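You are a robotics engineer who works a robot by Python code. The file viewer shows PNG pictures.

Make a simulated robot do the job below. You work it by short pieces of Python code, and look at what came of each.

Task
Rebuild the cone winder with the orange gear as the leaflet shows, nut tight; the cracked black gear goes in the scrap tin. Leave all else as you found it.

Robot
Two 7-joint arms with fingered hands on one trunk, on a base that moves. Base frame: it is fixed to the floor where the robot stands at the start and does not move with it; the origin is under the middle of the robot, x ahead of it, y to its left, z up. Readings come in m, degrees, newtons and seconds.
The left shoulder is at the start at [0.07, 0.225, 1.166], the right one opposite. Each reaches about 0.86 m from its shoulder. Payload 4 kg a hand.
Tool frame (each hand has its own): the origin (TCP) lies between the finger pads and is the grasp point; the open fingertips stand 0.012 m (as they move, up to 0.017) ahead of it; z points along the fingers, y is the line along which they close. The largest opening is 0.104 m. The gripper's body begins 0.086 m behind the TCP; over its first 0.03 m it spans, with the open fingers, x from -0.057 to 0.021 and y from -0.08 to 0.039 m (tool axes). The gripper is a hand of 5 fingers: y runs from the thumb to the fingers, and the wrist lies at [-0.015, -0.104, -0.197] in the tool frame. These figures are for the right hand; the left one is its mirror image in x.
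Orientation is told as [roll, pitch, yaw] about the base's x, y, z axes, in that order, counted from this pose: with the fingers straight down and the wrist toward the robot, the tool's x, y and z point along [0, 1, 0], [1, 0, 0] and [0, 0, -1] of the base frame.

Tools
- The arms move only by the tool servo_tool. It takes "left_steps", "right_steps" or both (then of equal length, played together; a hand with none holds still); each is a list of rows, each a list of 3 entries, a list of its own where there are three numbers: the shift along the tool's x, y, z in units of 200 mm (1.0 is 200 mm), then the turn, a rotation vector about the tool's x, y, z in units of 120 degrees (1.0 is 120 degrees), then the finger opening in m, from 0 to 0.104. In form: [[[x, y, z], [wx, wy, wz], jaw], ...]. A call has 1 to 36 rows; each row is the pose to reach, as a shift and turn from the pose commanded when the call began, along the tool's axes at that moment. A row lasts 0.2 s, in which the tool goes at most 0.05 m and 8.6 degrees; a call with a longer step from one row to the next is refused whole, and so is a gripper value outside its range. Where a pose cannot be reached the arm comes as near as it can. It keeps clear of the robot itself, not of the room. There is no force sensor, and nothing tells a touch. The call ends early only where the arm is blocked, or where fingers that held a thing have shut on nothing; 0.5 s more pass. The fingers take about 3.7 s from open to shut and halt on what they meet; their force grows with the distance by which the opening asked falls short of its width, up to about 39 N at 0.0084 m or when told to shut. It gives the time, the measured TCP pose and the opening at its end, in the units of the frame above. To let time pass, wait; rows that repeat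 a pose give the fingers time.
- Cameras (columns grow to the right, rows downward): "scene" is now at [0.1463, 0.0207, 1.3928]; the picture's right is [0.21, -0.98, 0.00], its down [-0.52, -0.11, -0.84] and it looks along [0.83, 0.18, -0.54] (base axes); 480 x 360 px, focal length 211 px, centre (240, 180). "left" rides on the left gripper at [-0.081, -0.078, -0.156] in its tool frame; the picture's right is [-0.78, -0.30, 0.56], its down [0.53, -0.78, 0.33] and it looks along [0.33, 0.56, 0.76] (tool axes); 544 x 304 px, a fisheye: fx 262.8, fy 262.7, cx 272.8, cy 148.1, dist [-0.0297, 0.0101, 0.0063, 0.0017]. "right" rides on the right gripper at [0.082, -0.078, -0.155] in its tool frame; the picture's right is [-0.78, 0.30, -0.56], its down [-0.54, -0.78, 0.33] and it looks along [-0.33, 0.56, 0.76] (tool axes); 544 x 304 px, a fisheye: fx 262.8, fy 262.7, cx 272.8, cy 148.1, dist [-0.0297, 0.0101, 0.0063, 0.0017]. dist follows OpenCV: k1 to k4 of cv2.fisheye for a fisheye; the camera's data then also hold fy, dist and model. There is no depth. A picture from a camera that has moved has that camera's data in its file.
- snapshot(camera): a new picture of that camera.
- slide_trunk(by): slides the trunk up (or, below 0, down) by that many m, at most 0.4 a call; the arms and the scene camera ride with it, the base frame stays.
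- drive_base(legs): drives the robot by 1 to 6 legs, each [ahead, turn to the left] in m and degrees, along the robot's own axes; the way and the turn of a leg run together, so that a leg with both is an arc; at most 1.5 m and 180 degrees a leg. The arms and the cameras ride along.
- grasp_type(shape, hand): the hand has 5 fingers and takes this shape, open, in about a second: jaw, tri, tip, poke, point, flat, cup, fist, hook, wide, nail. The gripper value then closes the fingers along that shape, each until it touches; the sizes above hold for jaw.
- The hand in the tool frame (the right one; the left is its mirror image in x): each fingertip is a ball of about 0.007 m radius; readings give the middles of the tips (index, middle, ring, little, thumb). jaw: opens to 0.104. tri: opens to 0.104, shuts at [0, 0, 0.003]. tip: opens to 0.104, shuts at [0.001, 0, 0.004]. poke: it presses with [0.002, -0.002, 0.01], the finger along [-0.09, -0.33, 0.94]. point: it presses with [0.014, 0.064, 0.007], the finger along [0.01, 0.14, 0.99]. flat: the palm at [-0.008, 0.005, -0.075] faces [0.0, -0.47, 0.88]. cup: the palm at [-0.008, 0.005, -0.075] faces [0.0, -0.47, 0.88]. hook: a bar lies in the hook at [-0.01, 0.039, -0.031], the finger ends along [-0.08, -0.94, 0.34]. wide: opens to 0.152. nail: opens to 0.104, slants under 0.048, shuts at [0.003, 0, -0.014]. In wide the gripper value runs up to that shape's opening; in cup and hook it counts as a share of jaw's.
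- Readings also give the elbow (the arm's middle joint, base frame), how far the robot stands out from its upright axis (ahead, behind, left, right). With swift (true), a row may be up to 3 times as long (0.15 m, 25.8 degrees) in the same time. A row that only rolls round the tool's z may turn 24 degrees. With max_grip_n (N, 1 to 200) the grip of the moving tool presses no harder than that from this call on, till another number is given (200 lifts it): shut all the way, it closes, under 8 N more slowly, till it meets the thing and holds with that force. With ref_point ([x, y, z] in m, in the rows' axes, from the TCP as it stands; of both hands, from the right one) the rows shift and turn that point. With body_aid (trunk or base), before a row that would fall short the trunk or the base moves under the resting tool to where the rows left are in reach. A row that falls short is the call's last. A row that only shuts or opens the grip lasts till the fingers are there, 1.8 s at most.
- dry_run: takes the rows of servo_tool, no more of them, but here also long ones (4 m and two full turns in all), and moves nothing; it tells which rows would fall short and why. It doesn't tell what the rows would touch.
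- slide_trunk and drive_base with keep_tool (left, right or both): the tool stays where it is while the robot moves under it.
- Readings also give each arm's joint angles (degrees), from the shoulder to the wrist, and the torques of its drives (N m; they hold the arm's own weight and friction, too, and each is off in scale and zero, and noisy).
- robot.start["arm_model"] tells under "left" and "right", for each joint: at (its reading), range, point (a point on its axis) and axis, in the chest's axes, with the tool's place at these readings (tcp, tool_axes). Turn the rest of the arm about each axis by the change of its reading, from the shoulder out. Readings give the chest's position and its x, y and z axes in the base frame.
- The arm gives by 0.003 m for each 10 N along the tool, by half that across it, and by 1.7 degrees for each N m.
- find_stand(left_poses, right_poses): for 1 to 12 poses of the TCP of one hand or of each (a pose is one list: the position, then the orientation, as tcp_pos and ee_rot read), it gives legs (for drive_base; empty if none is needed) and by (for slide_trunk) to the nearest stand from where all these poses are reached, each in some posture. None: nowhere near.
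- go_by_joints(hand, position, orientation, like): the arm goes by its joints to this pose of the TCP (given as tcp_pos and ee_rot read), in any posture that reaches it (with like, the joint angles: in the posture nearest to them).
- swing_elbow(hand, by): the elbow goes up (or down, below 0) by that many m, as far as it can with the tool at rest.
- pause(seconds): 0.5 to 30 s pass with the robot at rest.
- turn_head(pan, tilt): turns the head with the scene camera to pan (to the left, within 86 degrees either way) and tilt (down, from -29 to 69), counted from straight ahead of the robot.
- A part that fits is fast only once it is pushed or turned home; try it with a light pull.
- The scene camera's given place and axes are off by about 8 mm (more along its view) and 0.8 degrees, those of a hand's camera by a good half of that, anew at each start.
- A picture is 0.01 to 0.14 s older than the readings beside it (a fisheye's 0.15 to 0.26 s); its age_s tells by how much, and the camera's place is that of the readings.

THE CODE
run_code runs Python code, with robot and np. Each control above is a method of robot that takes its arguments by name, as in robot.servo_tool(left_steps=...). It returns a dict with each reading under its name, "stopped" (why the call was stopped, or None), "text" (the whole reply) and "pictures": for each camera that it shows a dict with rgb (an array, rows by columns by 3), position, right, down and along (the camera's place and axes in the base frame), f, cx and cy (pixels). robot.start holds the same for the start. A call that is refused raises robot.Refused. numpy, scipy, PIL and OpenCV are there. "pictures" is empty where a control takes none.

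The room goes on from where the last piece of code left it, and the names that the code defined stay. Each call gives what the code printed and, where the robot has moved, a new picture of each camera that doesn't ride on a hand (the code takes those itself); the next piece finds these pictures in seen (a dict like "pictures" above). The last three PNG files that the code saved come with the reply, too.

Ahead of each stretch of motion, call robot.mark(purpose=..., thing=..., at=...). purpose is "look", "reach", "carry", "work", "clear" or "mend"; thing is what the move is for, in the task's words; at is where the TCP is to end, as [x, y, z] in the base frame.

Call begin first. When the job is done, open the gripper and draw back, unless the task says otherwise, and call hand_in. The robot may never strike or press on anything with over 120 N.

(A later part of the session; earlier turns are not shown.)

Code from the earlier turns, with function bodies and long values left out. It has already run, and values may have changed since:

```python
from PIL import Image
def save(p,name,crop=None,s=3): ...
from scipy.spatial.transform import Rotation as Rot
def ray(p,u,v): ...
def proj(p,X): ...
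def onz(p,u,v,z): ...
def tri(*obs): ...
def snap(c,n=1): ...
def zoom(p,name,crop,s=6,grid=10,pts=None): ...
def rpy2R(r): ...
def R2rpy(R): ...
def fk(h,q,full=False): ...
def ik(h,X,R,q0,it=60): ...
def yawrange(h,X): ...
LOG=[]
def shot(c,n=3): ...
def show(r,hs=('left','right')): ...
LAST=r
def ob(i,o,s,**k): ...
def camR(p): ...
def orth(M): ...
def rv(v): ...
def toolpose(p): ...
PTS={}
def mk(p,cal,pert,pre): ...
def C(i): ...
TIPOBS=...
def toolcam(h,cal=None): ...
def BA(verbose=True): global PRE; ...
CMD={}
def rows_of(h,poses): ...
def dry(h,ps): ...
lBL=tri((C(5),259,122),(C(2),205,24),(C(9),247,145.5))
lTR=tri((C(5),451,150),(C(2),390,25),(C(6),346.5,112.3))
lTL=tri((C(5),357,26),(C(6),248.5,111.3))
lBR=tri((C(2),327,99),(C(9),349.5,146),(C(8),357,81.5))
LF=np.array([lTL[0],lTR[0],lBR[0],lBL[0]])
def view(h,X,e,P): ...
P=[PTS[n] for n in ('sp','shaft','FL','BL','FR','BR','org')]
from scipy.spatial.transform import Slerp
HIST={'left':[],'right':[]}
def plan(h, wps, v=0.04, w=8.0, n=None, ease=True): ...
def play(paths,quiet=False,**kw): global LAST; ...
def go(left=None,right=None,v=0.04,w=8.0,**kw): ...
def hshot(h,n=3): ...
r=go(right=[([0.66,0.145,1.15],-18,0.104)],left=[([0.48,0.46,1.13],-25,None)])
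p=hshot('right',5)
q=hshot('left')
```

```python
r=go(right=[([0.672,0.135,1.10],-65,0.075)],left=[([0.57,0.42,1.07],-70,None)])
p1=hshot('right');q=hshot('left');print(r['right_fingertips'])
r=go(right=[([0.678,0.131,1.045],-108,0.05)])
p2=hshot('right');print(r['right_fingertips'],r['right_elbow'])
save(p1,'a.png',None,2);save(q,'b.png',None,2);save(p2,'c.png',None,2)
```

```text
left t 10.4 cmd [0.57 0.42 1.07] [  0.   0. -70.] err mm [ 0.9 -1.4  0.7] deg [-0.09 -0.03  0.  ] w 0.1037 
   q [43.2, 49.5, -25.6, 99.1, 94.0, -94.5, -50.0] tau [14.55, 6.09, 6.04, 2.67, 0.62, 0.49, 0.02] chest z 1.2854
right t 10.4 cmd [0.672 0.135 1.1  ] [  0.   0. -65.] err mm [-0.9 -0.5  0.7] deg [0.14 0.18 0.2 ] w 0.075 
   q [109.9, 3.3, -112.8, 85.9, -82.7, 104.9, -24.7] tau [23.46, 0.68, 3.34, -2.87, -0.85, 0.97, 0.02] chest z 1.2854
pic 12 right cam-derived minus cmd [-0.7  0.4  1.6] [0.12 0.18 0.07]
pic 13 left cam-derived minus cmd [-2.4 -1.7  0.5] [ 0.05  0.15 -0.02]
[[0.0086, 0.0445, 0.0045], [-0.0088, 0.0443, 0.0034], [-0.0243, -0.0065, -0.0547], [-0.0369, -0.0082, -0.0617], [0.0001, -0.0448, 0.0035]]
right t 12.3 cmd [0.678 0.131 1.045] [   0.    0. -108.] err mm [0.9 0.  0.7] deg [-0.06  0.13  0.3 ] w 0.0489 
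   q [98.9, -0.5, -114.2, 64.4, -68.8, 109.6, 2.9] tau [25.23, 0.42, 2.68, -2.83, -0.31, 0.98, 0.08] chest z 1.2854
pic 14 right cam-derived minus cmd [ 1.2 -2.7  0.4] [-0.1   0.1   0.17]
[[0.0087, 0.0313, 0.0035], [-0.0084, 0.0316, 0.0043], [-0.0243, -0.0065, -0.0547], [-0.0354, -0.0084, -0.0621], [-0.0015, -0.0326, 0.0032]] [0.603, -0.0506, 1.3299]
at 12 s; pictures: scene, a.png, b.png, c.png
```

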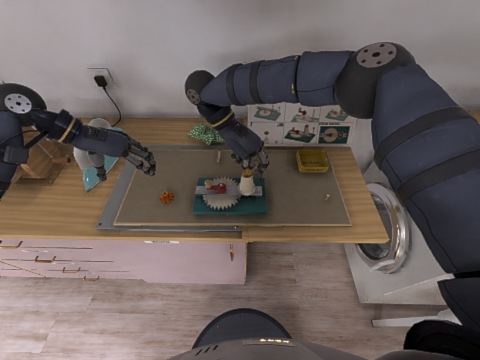

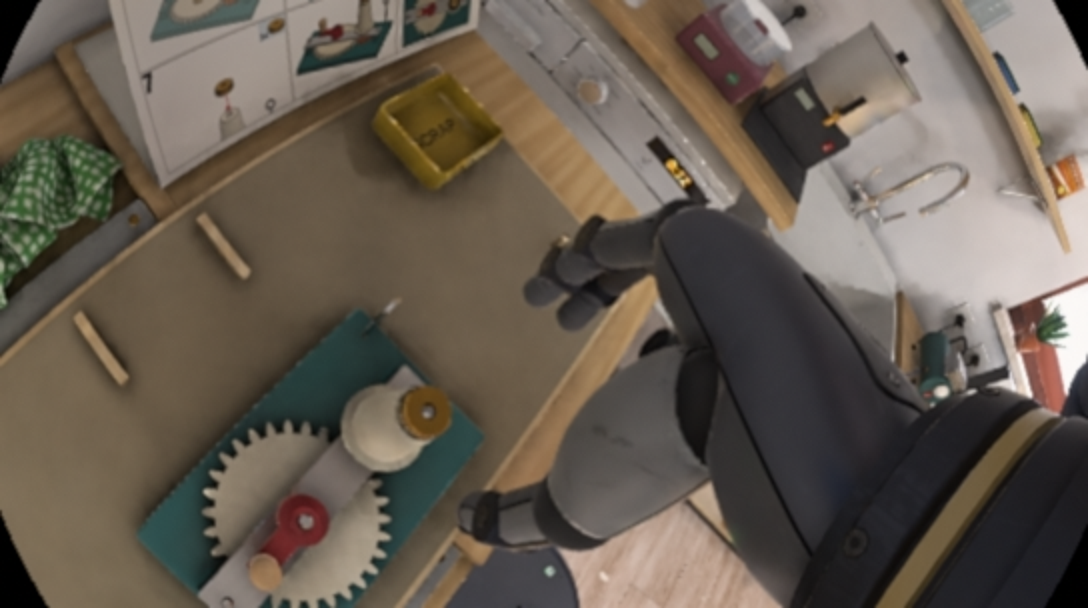

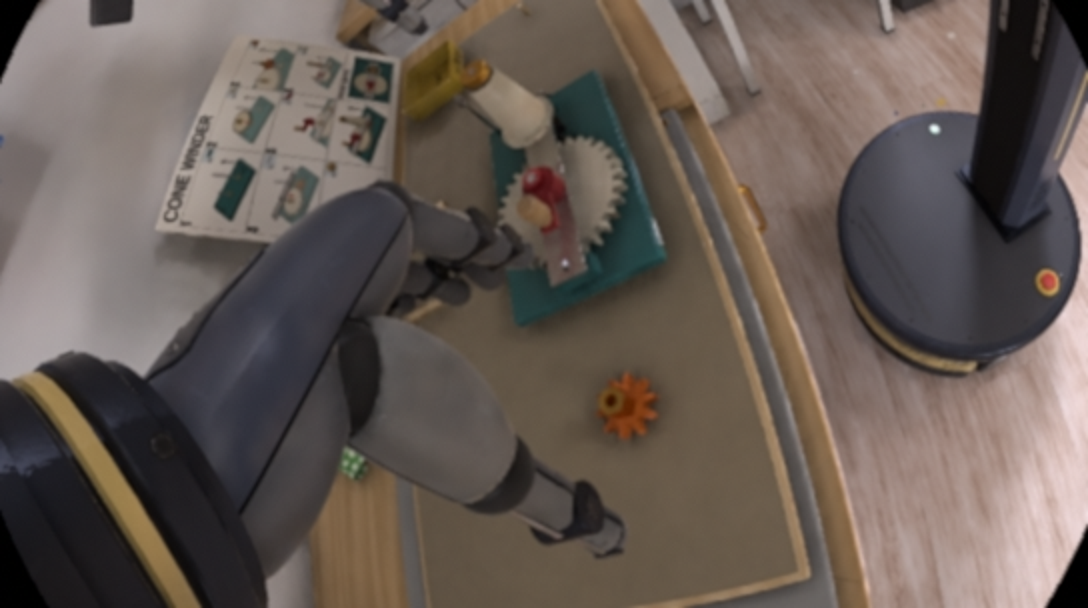

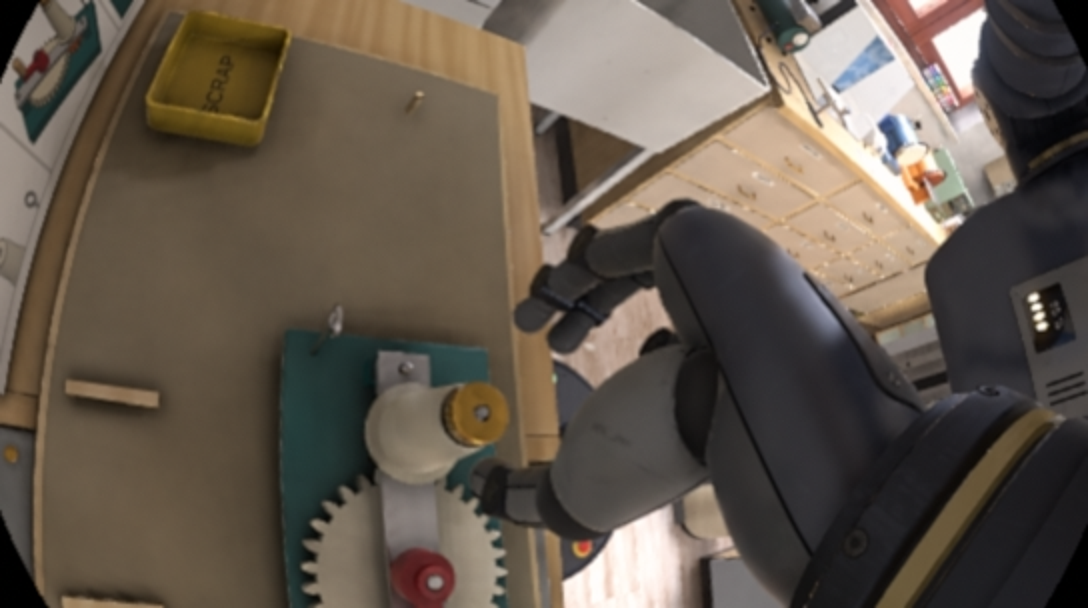

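```python
zoom(LOG[10],'a.png',(5,80,245,270),6)
zoom(LOG[12],'b.png',(55,100,295,304),6)
zoom(LOG[14],'c.png',(130,130,310,304),7)
```

```text
at 12 s; pictures: a.png, b.png, c.png
```

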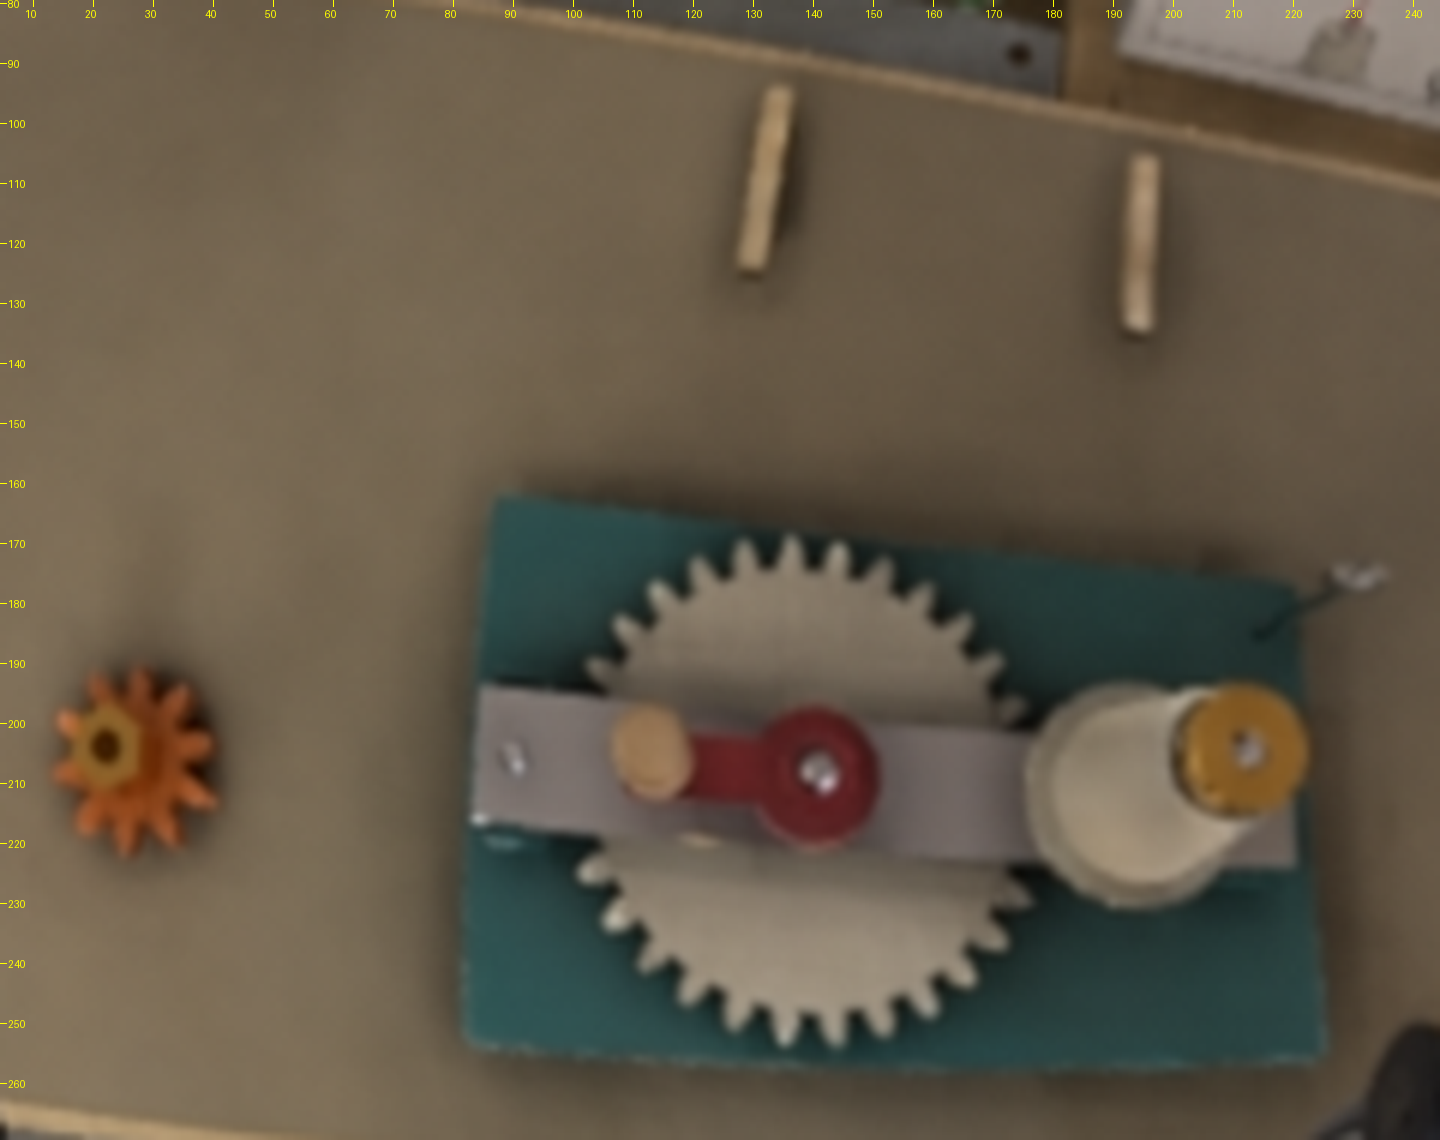

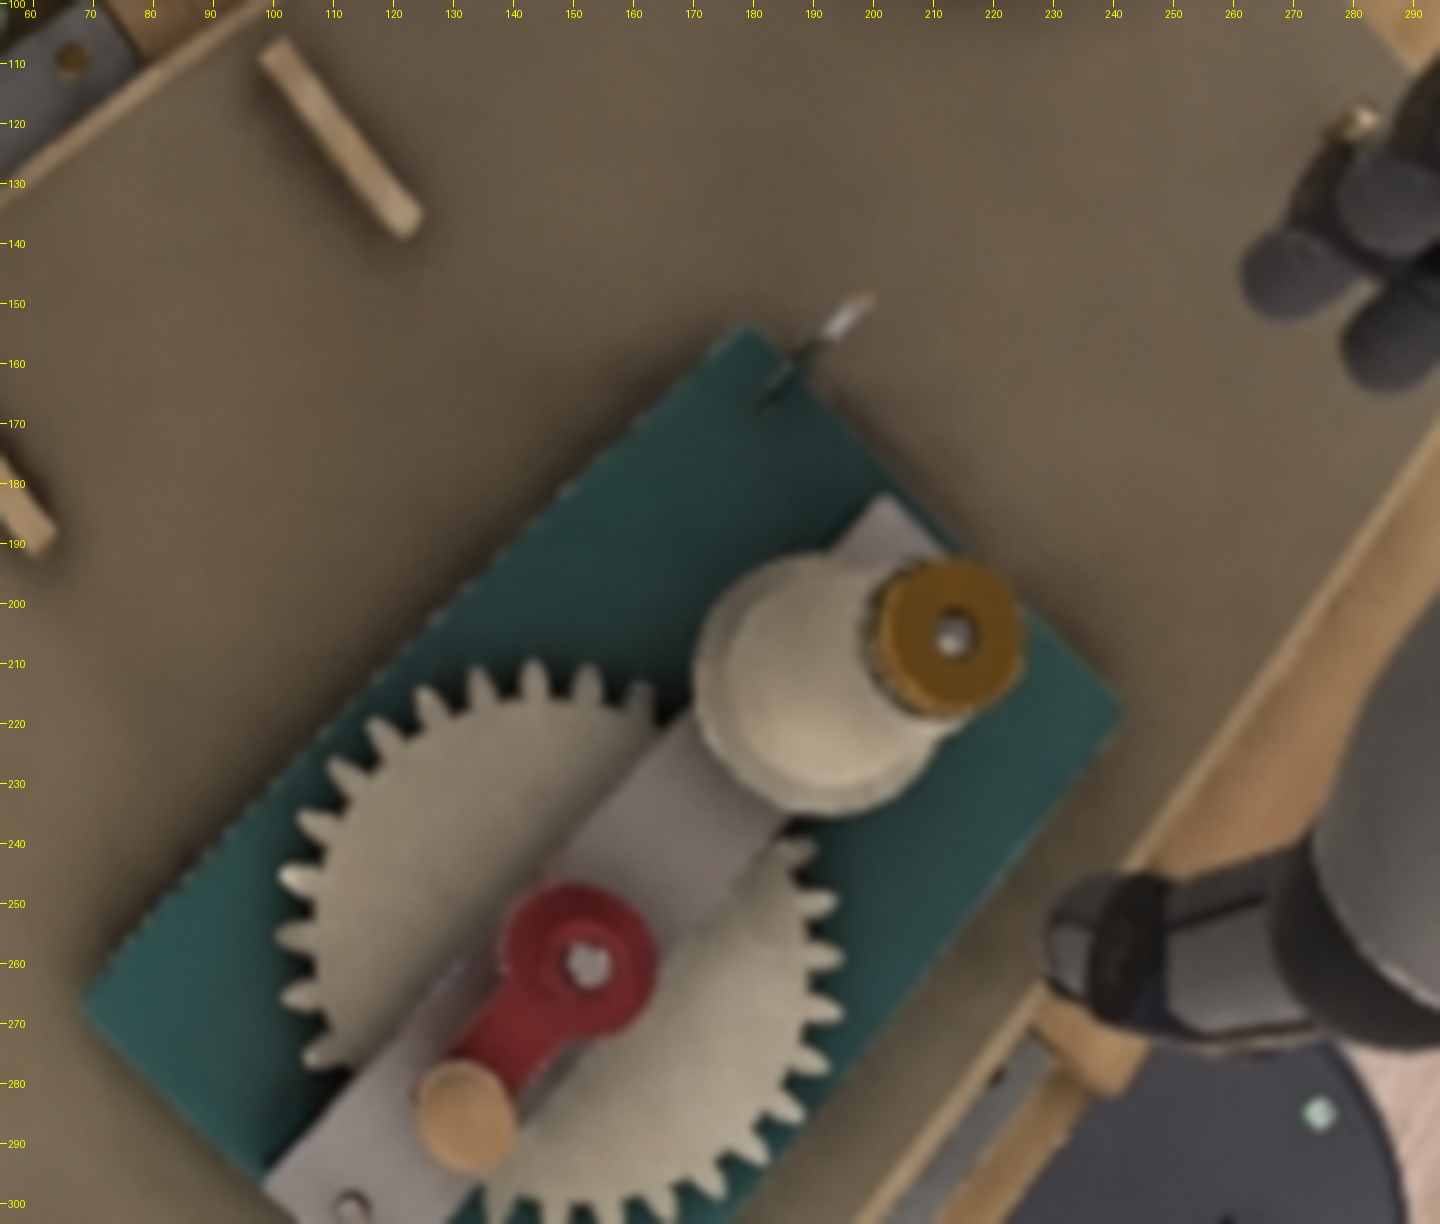

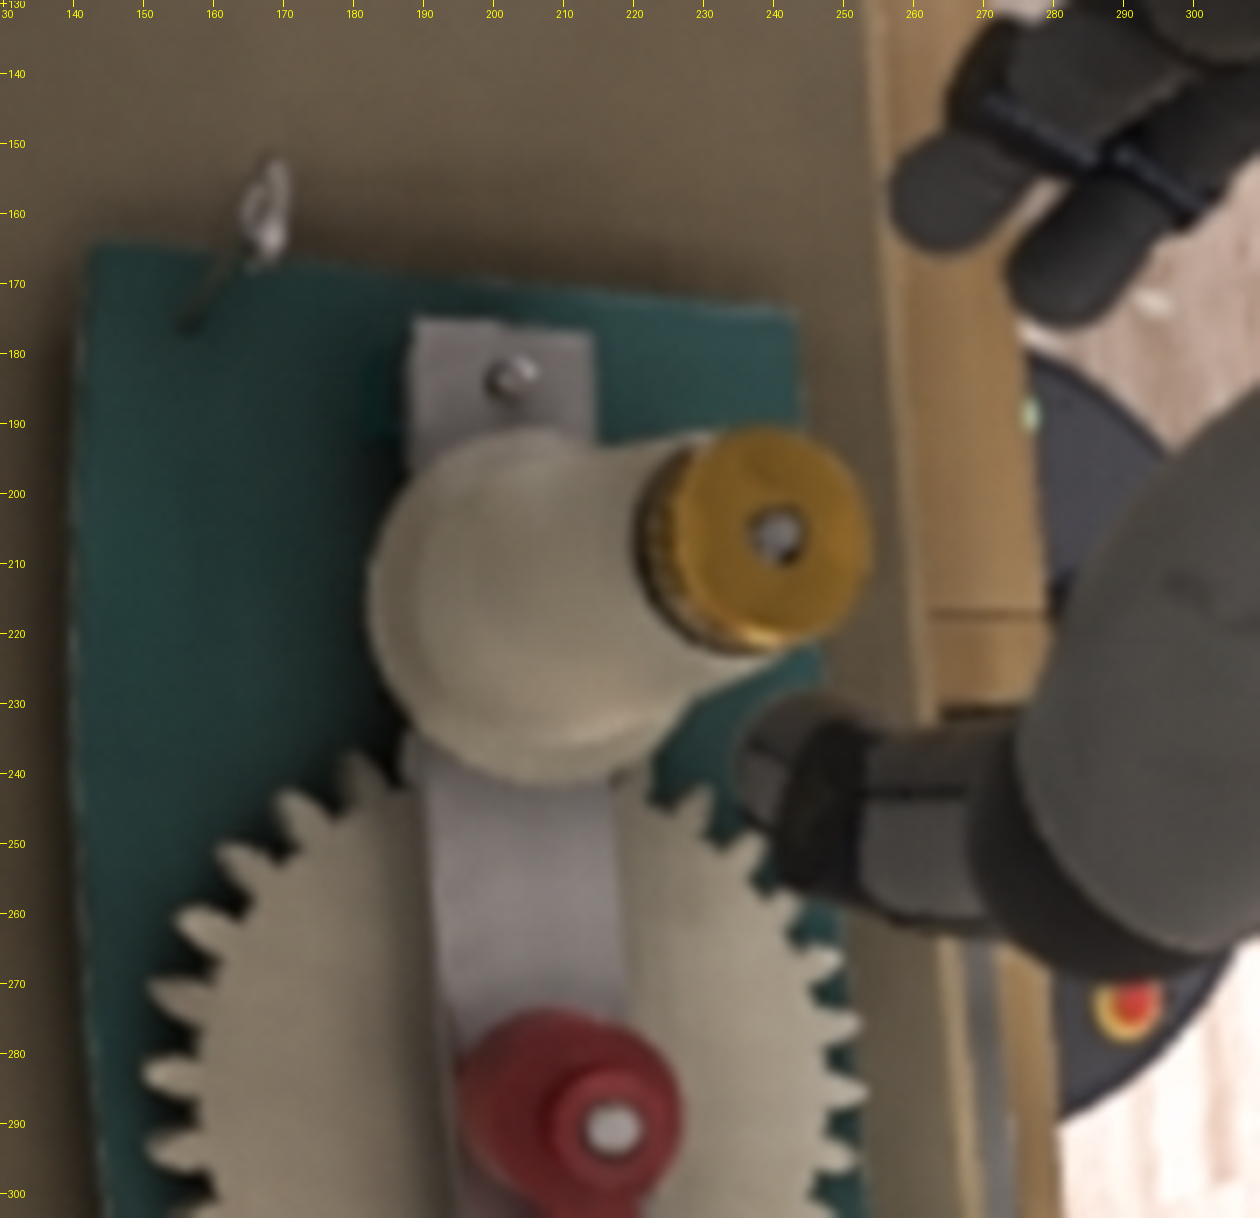

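```python
zoom(LOG[11],'a.png',(270,0,430,160),7)
zoom(LOG[13],'b.png',(215,20,355,230),6)
```

```text
at 12 s; pictures: a.png, b.png
```

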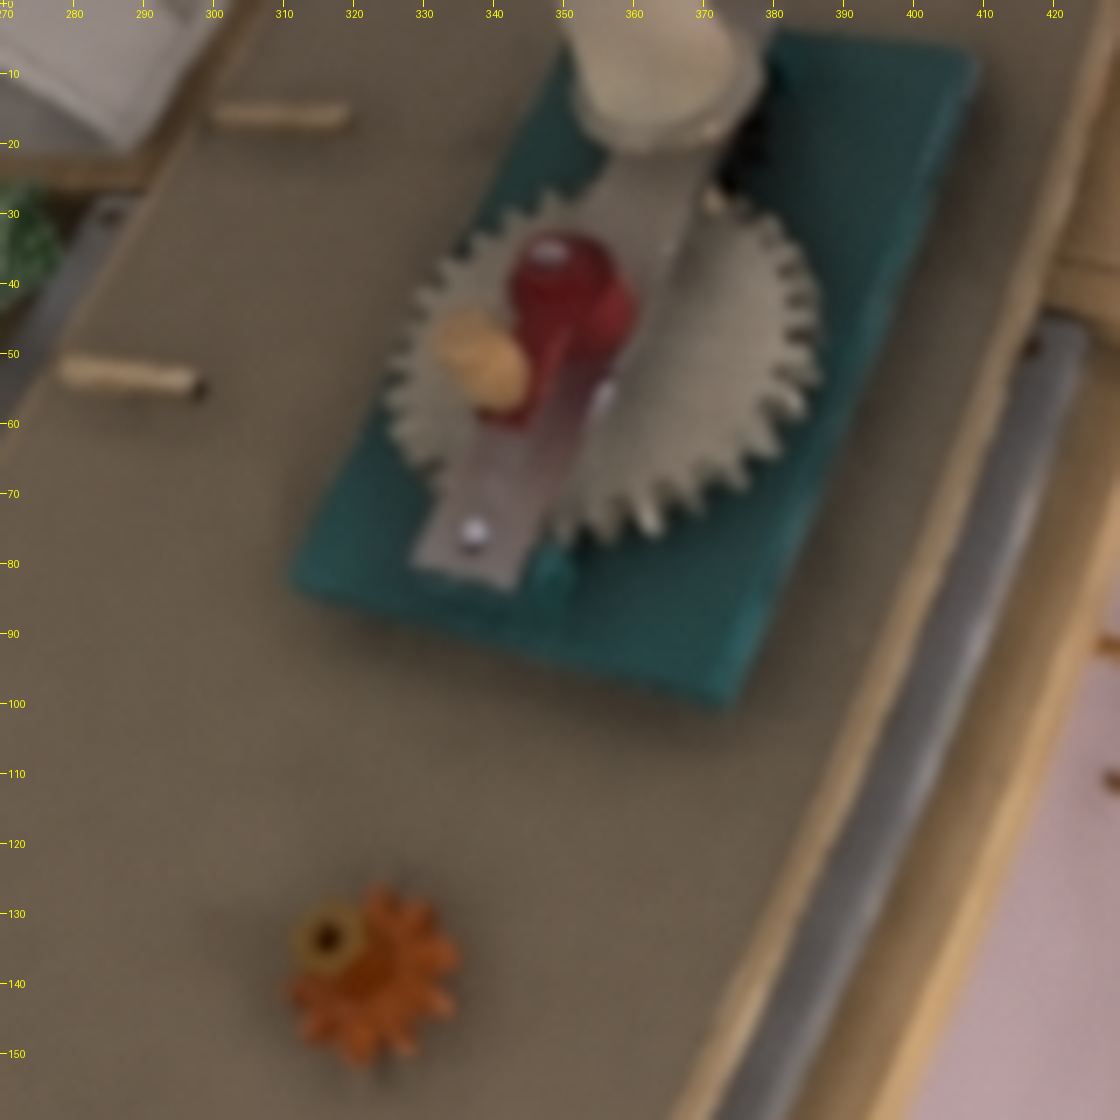

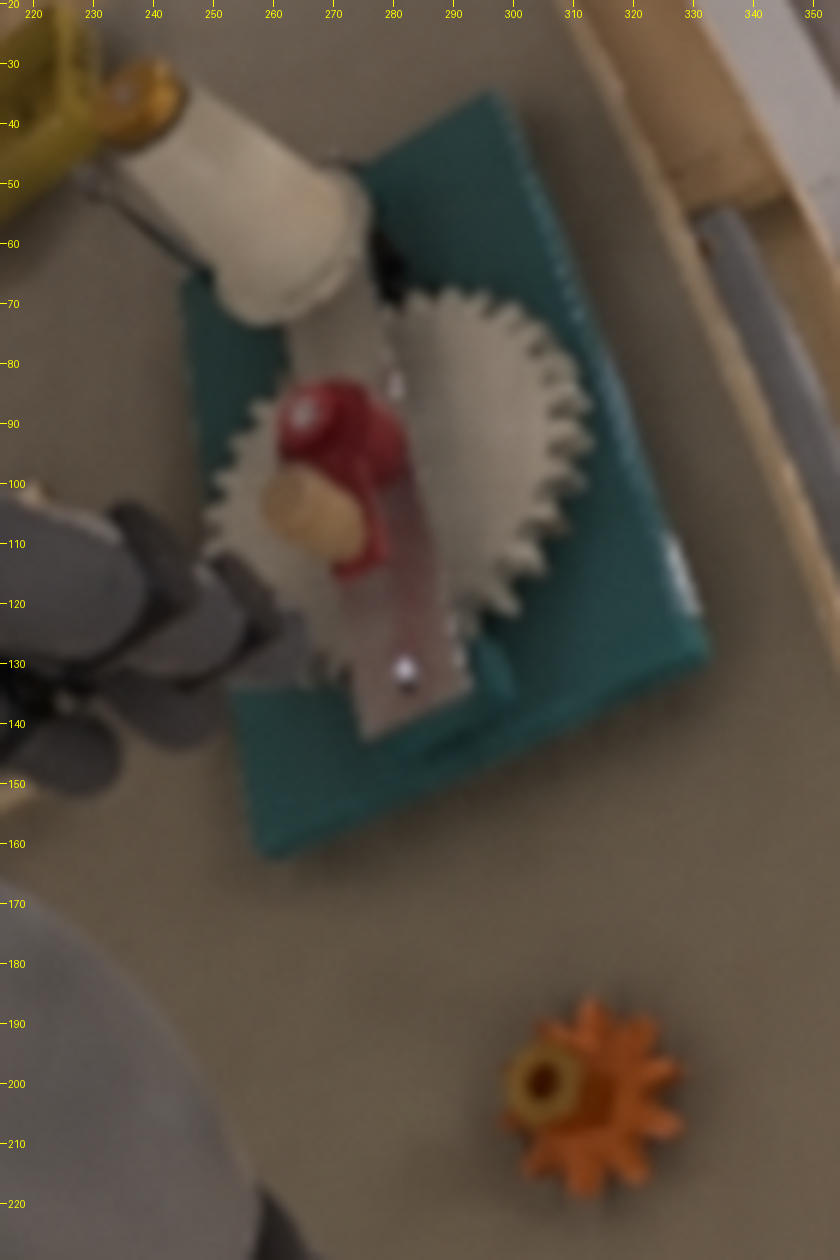

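```python
def settool(p,wc=0.6):
    p.pop('tool',None);h=p['cam'];X1,R1=toolpose(p);X2=np.array(p['rd'][h+'_tcp_pos']);R2=rpy2R(p['rd'][h+'_ee_rot']);X0,R0_=p['cmd']
    k=(1-wc)/2;p['tool']=(wc*X0+k*X1+k*X2,orth(wc*R0_+k*R1+k*R2))
for i in range(10,15): settool(LOG[i],.5)
ob(10,(5,80),6,BL=(495,493),FL=(465,1047),FR=(1328,1060),BR=(1297,586),brLB=(480,684),brLF=(471,823),brRF=(1297,866),shaft=(819,772),sp=(1248,749),org=(106,746),scr2=(1019,54),knob=(647,751),r1a=(780,86),r1b=(752,269),r2a=(1146,154),r2b=(1138,332),eye=(1357,575))
ob(12,(55,100),6,BL=(77,1005),FR=(1126,709),BR=(746,322),brLB=(262,1189),brRB=(886,493),shaft=(588,964),sp=(955,635),scr2=(71,59),knob=(467,1123),r2a=(272,47),r2b=(413,226),peg=(1364,117),eye=(849,314))
ob(14,(130,130),7,FR=(798,310),BR=(90,240),brRB=(413,317),brRF=(592,331),shaft=(613,1130),sp=(778,535),eye=(268,207))
ob(11,(270,0),7,BL=(286,578),FL=(722,697),FR=(972,50),brLB=(411,566),brLF=(513,587),shaft=(549,251),org=(328,938),scr2=(112,214))
ob(13,(215,20),6,BL=(255,853),FL=(696,648),FR=(490,90),brLB=(362,741),brLF=(472,694),shaft=(303,415),org=(542,1081),sp=(123,94),knob=(295,503))
TIPOBS+=[('right',np.array([0.0085,0.0444,0.004]),(55+1286/6-.5,100+274/6-.5),.7),('right',np.array([-0.0087,0.0444,0.0037]),(55+1388/6-.5,100+346/6-.5),.7),
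 ('right',np.array([0.0085,0.0314,0.0038]),(130+945/7-.5,130+198/7-.5),.7),('right',np.array([-0.0085,0.0315,0.004]),(130+1063/7-.5,130+273/7-.5),.7)]
BA()
```

```text
scene [-5.8  6.9  0.7] [-0.14 -0.53  0.1 ] +- [3.4 3.7 2.4] [0.31 0.29 0.2 ]
left [ 1.5 -2.3  4. ] [-0.42 -0.06  0.38] +- [1.  0.8 1. ] [0.18 0.15 0.14]
right [-7.3  2.7 -2.1] [ 0.42 -0.05 -0.3 ] +- [0.7 0.9 0.6] [0.15 0.14 0.13]
pre [-0.0031  0.0004 -0.004 ] cost 71.47470795715664 225
BL [0.7191 0.3102 0.8939] [0.7 0.6 1.1]
FL [0.5824 0.287  0.8939] [0.6 0.6 1.1]
FR [0.622  0.0573 0.8943] [0.6 0.7 1.1]
BR [0.7581 0.0803 0.8939] [0.7 0.8 1.1]
brLB [0.6677 0.298  0.9153] [0.6 0.6 1.1]
brLF [0.6361 0.2926 0.9154] [0.6 0.6 1.1]
brRF [0.6711 0.0792 0.9152] [0.6 0.7 1.1]
brRB [0.7031 0.0846 0.9151] [0.6 0.7 1.1]
shaft [0.6655 0.2111 0.944 ] [0.5 0.5 1. ]
sp [0.6786 0.1313 1.0103] [0.4 0.5 0.9]
knob [0.6587 0.2509 0.9584] [0.6 0.5 1.2]
org [0.6252 0.3924 0.9099] [0.8 0.7 1.3]
matBL [0.8339 0.5819 0.8769] [2.9 2.3 3.1]
scr1 [0.8478 0.6257 0.8745] [2.7 2.5 2.9]
scr2 [0.9149 0.1988 0.8746] [2.  1.1 2.9]
matFL [0.5085 0.5243 0.8769] [1.5 1.6 3.2]
r2a [0.8808 0.1522 0.8954] [4.3 2.  7.8]
r2b [0.8225 0.1414 0.8918] [2.5 1.8 6.3]
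eye [0.7385 0.0918 0.9662] [0.6 1.  1.9]
res 2 knob [-0.4  1.3]
at 12 s; pictures: none, as the robot has not moved
```

```python
def circ(c,r,z=None,n=36):
    a=np.linspace(0,2*np.pi,n,endpoint=False);return np.stack([c[0]+r*np.cos(a),c[1]+r*np.sin(a),np.full(n,c[2] if z is None else z)],1)
SP=PTS['sp'].copy()
M=np.vstack([circ(SP,.014,1.009),circ(SP,.014,0.999),circ(SP,.028,0.921)])
zoom(C(14),'a.png',(170,175,270,255),10,10,M)
zoom(C(2),'b.png',(135,35,205,105),12,10,M)
zoom(C(13),'c.png',(220,20,290,85),12,10,M)
```

```text
at 12 s; pictures: a.png, b.png, c.png
```

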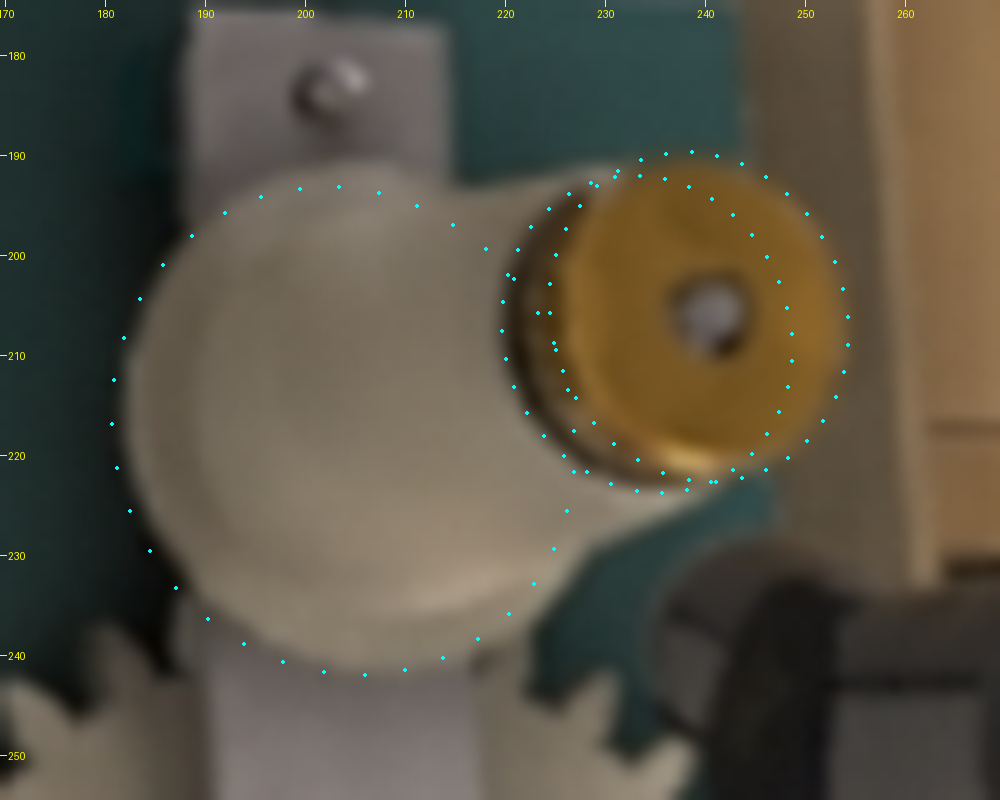

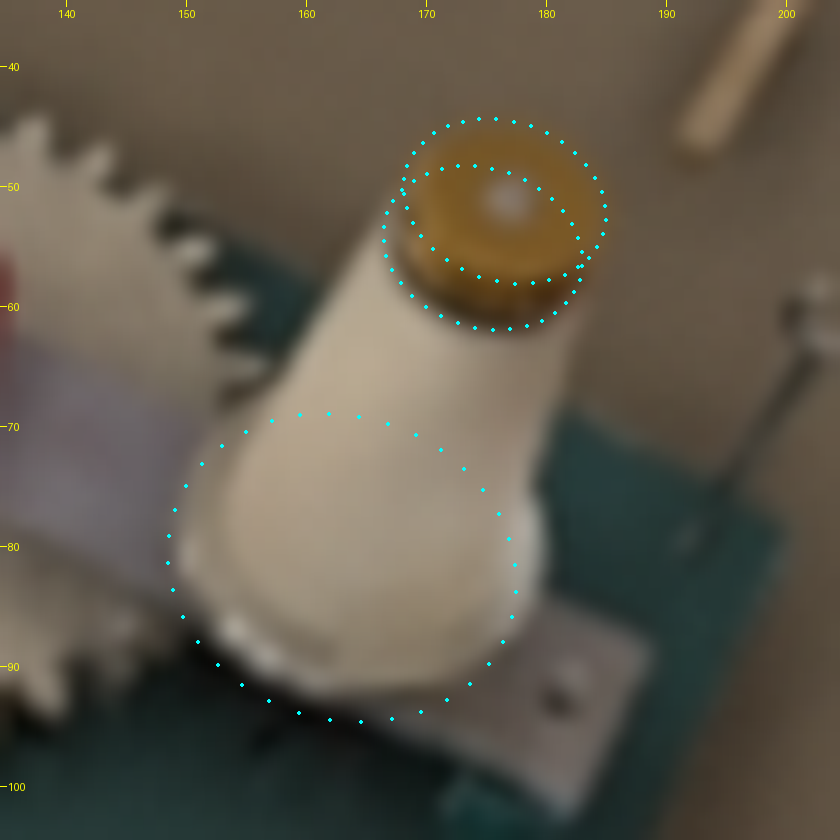

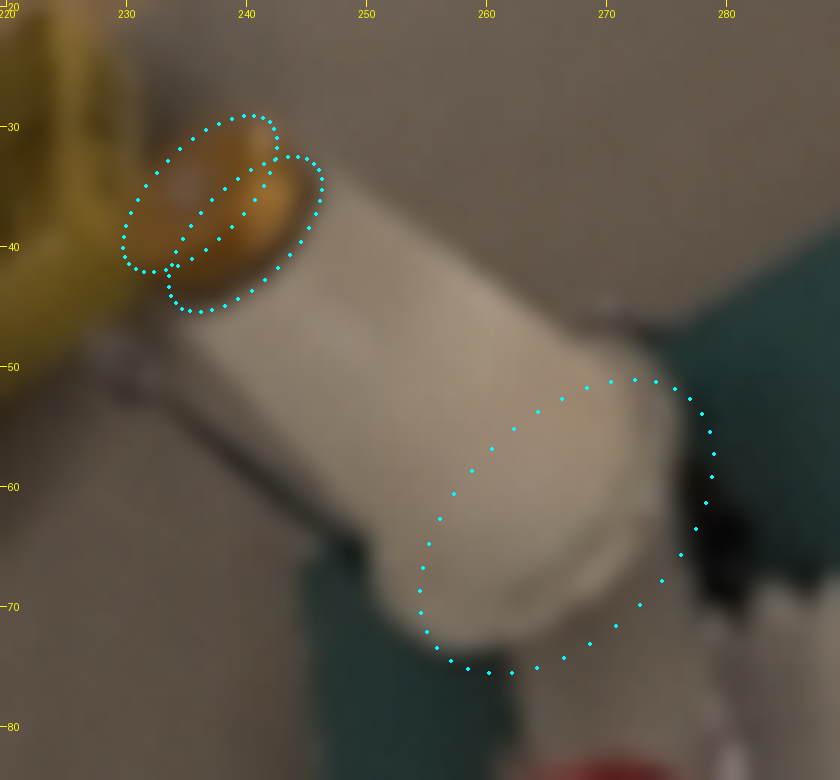

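```python
AX=np.array([0.6785,0.1314])
robot.mark(purpose='reach',thing='nut',at=[*AX,1.0075])
go(right=[([*AX,1.0075],None,0.044)],v=0.02,quiet=True)
r=go(right=[(None,None,0.017)],max_grip_n=30);print(r['right_fingertips'])
p1=hshot('right');q1=hshot('left')
robot.mark(purpose='work',thing='nut',at=[*AX,1.0076])
r=go(right=[([*AX,1.0076],-88,None)],w=7);print(r['right_fingertips'])
p2=hshot('right');q2=hshot('left')
def side(ims,name,crop,s=6):
    a=[np.array(Image.fromarray(p['rgb']).crop(crop).resize(((crop[2]-crop[0])*s,(crop[3]-crop[1])*s),Image.LANCZOS)) for p in ims]
    Image.fromarray(np.hstack(a)).save(name)
side([p1,p2],'a.png',(205,145,305,255),7);side([q1,q2],'b.png',(205,0,345,170),5)
```

```text
right t 14.2 cmd [0.6785 0.1314 1.0075] [   0.    0. -108.] err mm [-1.6  1.3 -0.4] deg [-0.06  0.13  0.4 ] w 0.0245 
   q [95.1, -1.6, -115.7, 62.6, -70.9, 106.9, 2.7] tau [25.3, -0.27, 2.35, -2.8, -0.48, 1.3, 0.07] chest z 1.2854
[[0.0097, 0.0186, 0.0037], [-0.0075, 0.0186, 0.0032], [-0.0251, -0.0072, -0.0597], [-0.0365, -0.0073, -0.0653], [0.0002, -0.0179, 0.0019]]
pic 15 right cam-derived minus cmd [0.1 0.3 0.5] [0.07 0.06 0.21]
pic 16 left cam-derived minus cmd [-2.6 -1.3  0.7] [0.03 0.13 0.1 ]
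right t 15.7 cmd [0.6785 0.1314 1.0076] [  0.   0. -88.] err mm [-2.1  0.7  1.2] deg [-0.1 -0.  -0.2] w 0.02 
   q [97.7, -0.9, -117.1, 71.7, -78.9, 103.8, -9.0] tau [24.4, -0.35, 2.29, -2.54, -0.83, 0.58, 0.02] chest z 1.2854
[[0.0079, 0.0162, 0.004], [-0.0088, 0.0159, 0.0034], [-0.025, -0.0049, -0.0655], [-0.0375, -0.0065, -0.0701], [0.0033, -0.0181, 0.0038]]
pic 17 right cam-derived minus cmd [-0.3  0.7 -0.8] [-0.02 -0.08 -0.31]
pic 18 left cam-derived minus cmd [-1.6 -1.5  1.4] [-0.01 -0.01  0.06]
at 16 s; pictures: scene, a.png, b.png
```

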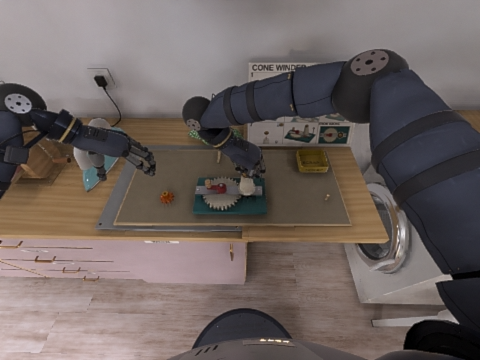

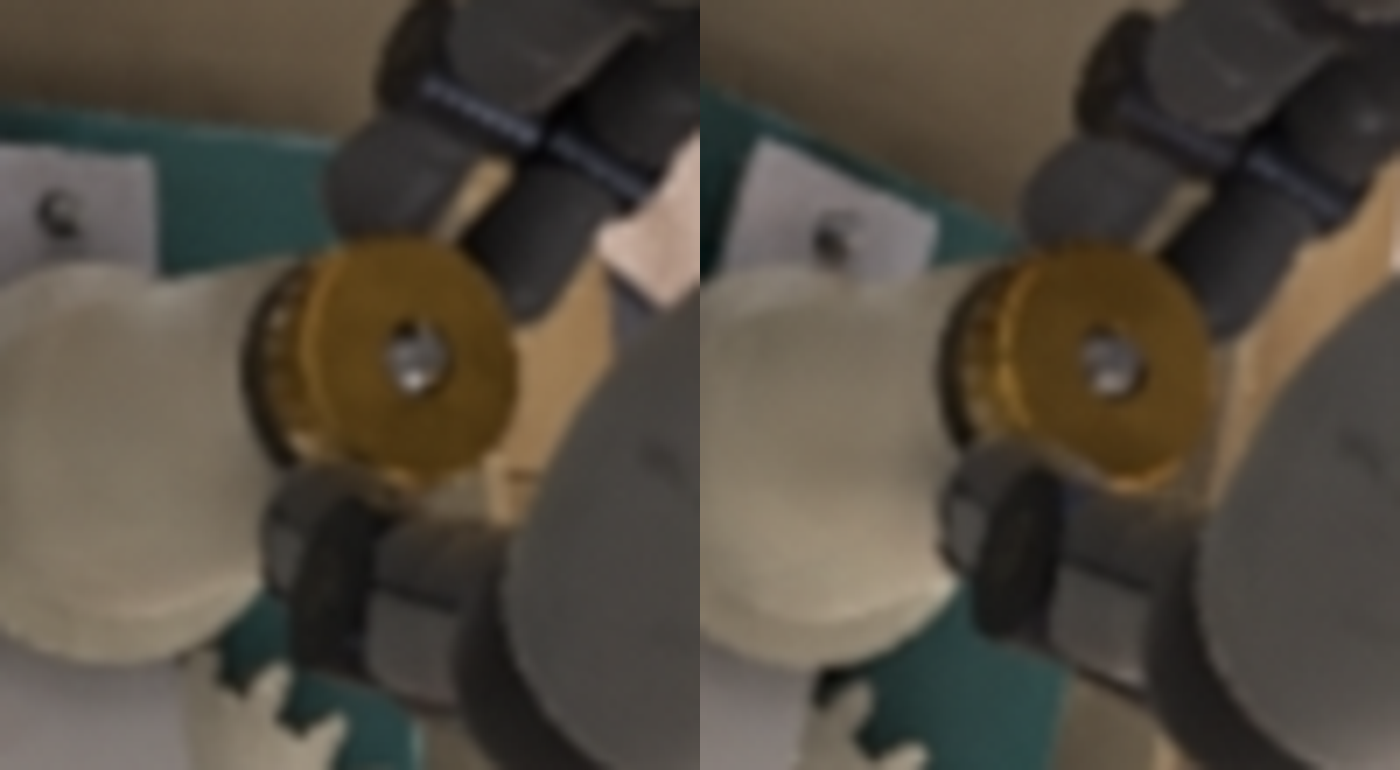

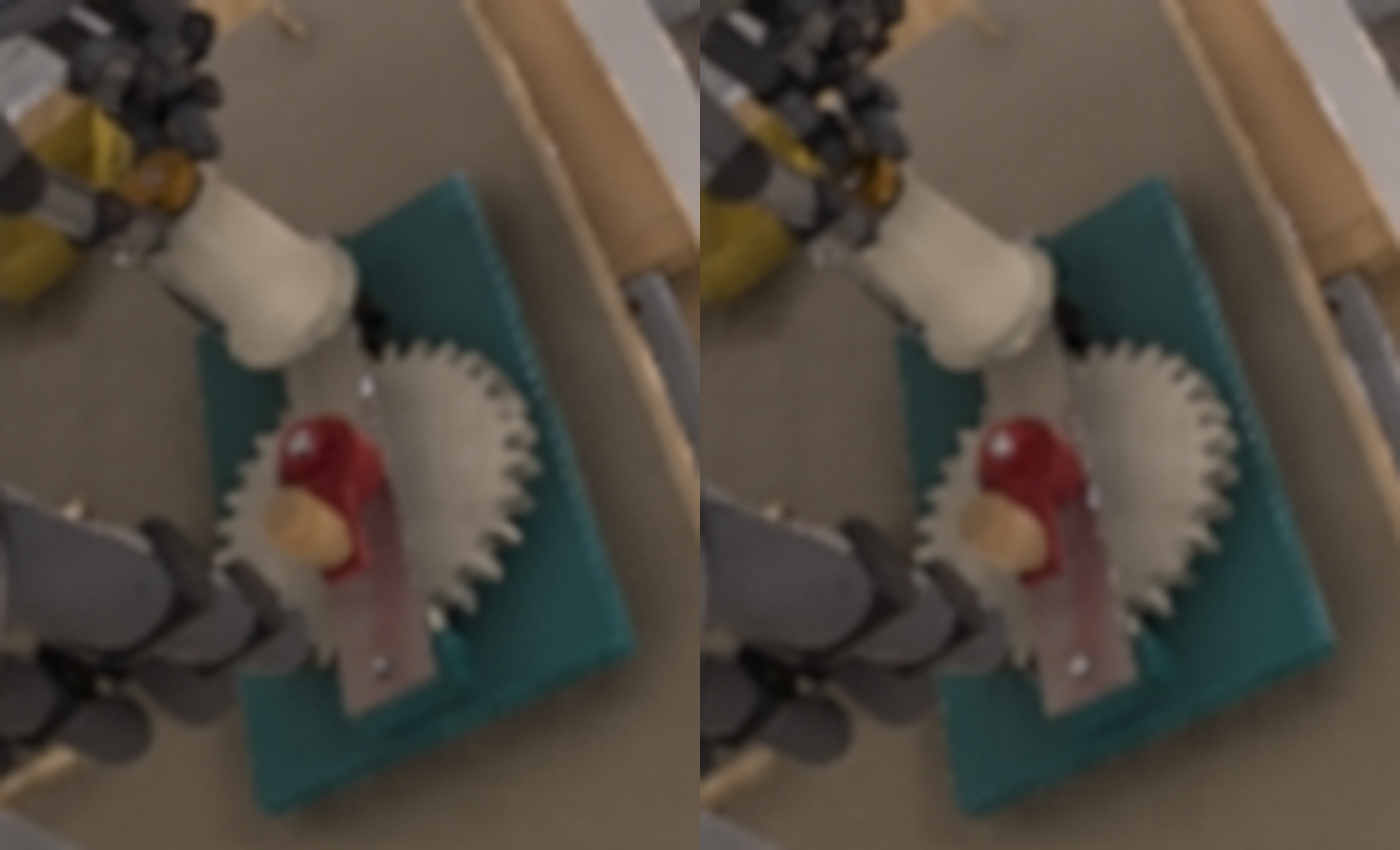

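```python
r=go(right=[(None,70,None)],w=16);print(r['right_fingertips'])
p3=hshot('right');q3=hshot('left')
side([p2,p3],'a.png',(225,160,295,230),10);side([q2,q3],'b.png',(205,0,345,170),5);save(p3,'c.png',None,2)
```

```text
right t 18.4 cmd [0.6785 0.1314 1.0076] [ 0.  0. 70.] err mm [-5.3  2.9  2. ] deg [ 0.19 -0.07 -0.  ] w 0.02 
   q [108.1, 31.2, -128.2, 107.1, -102.5, 23.5, -150.3] tau [24.87, 1.35, 2.72, -5.41, -1.74, 0.88, -0.37] chest z 1.2863
[[0.0076, 0.0124, 0.0038], [-0.0078, 0.0179, 0.0044], [-0.025, -0.0049, -0.0655], [-0.0375, -0.0065, -0.0701], [0.0036, -0.0155, 0.0022]]
pic 19 right cam-derived minus cmd [-5.2  2.5  2.3] [0.27 0.01 0.01]
pic 20 left cam-derived minus cmd [-2.8  0.   0.7] [-0.04  0.01  0.05]
at 18 s; pictures: scene, a.png, b.png, c.png
```

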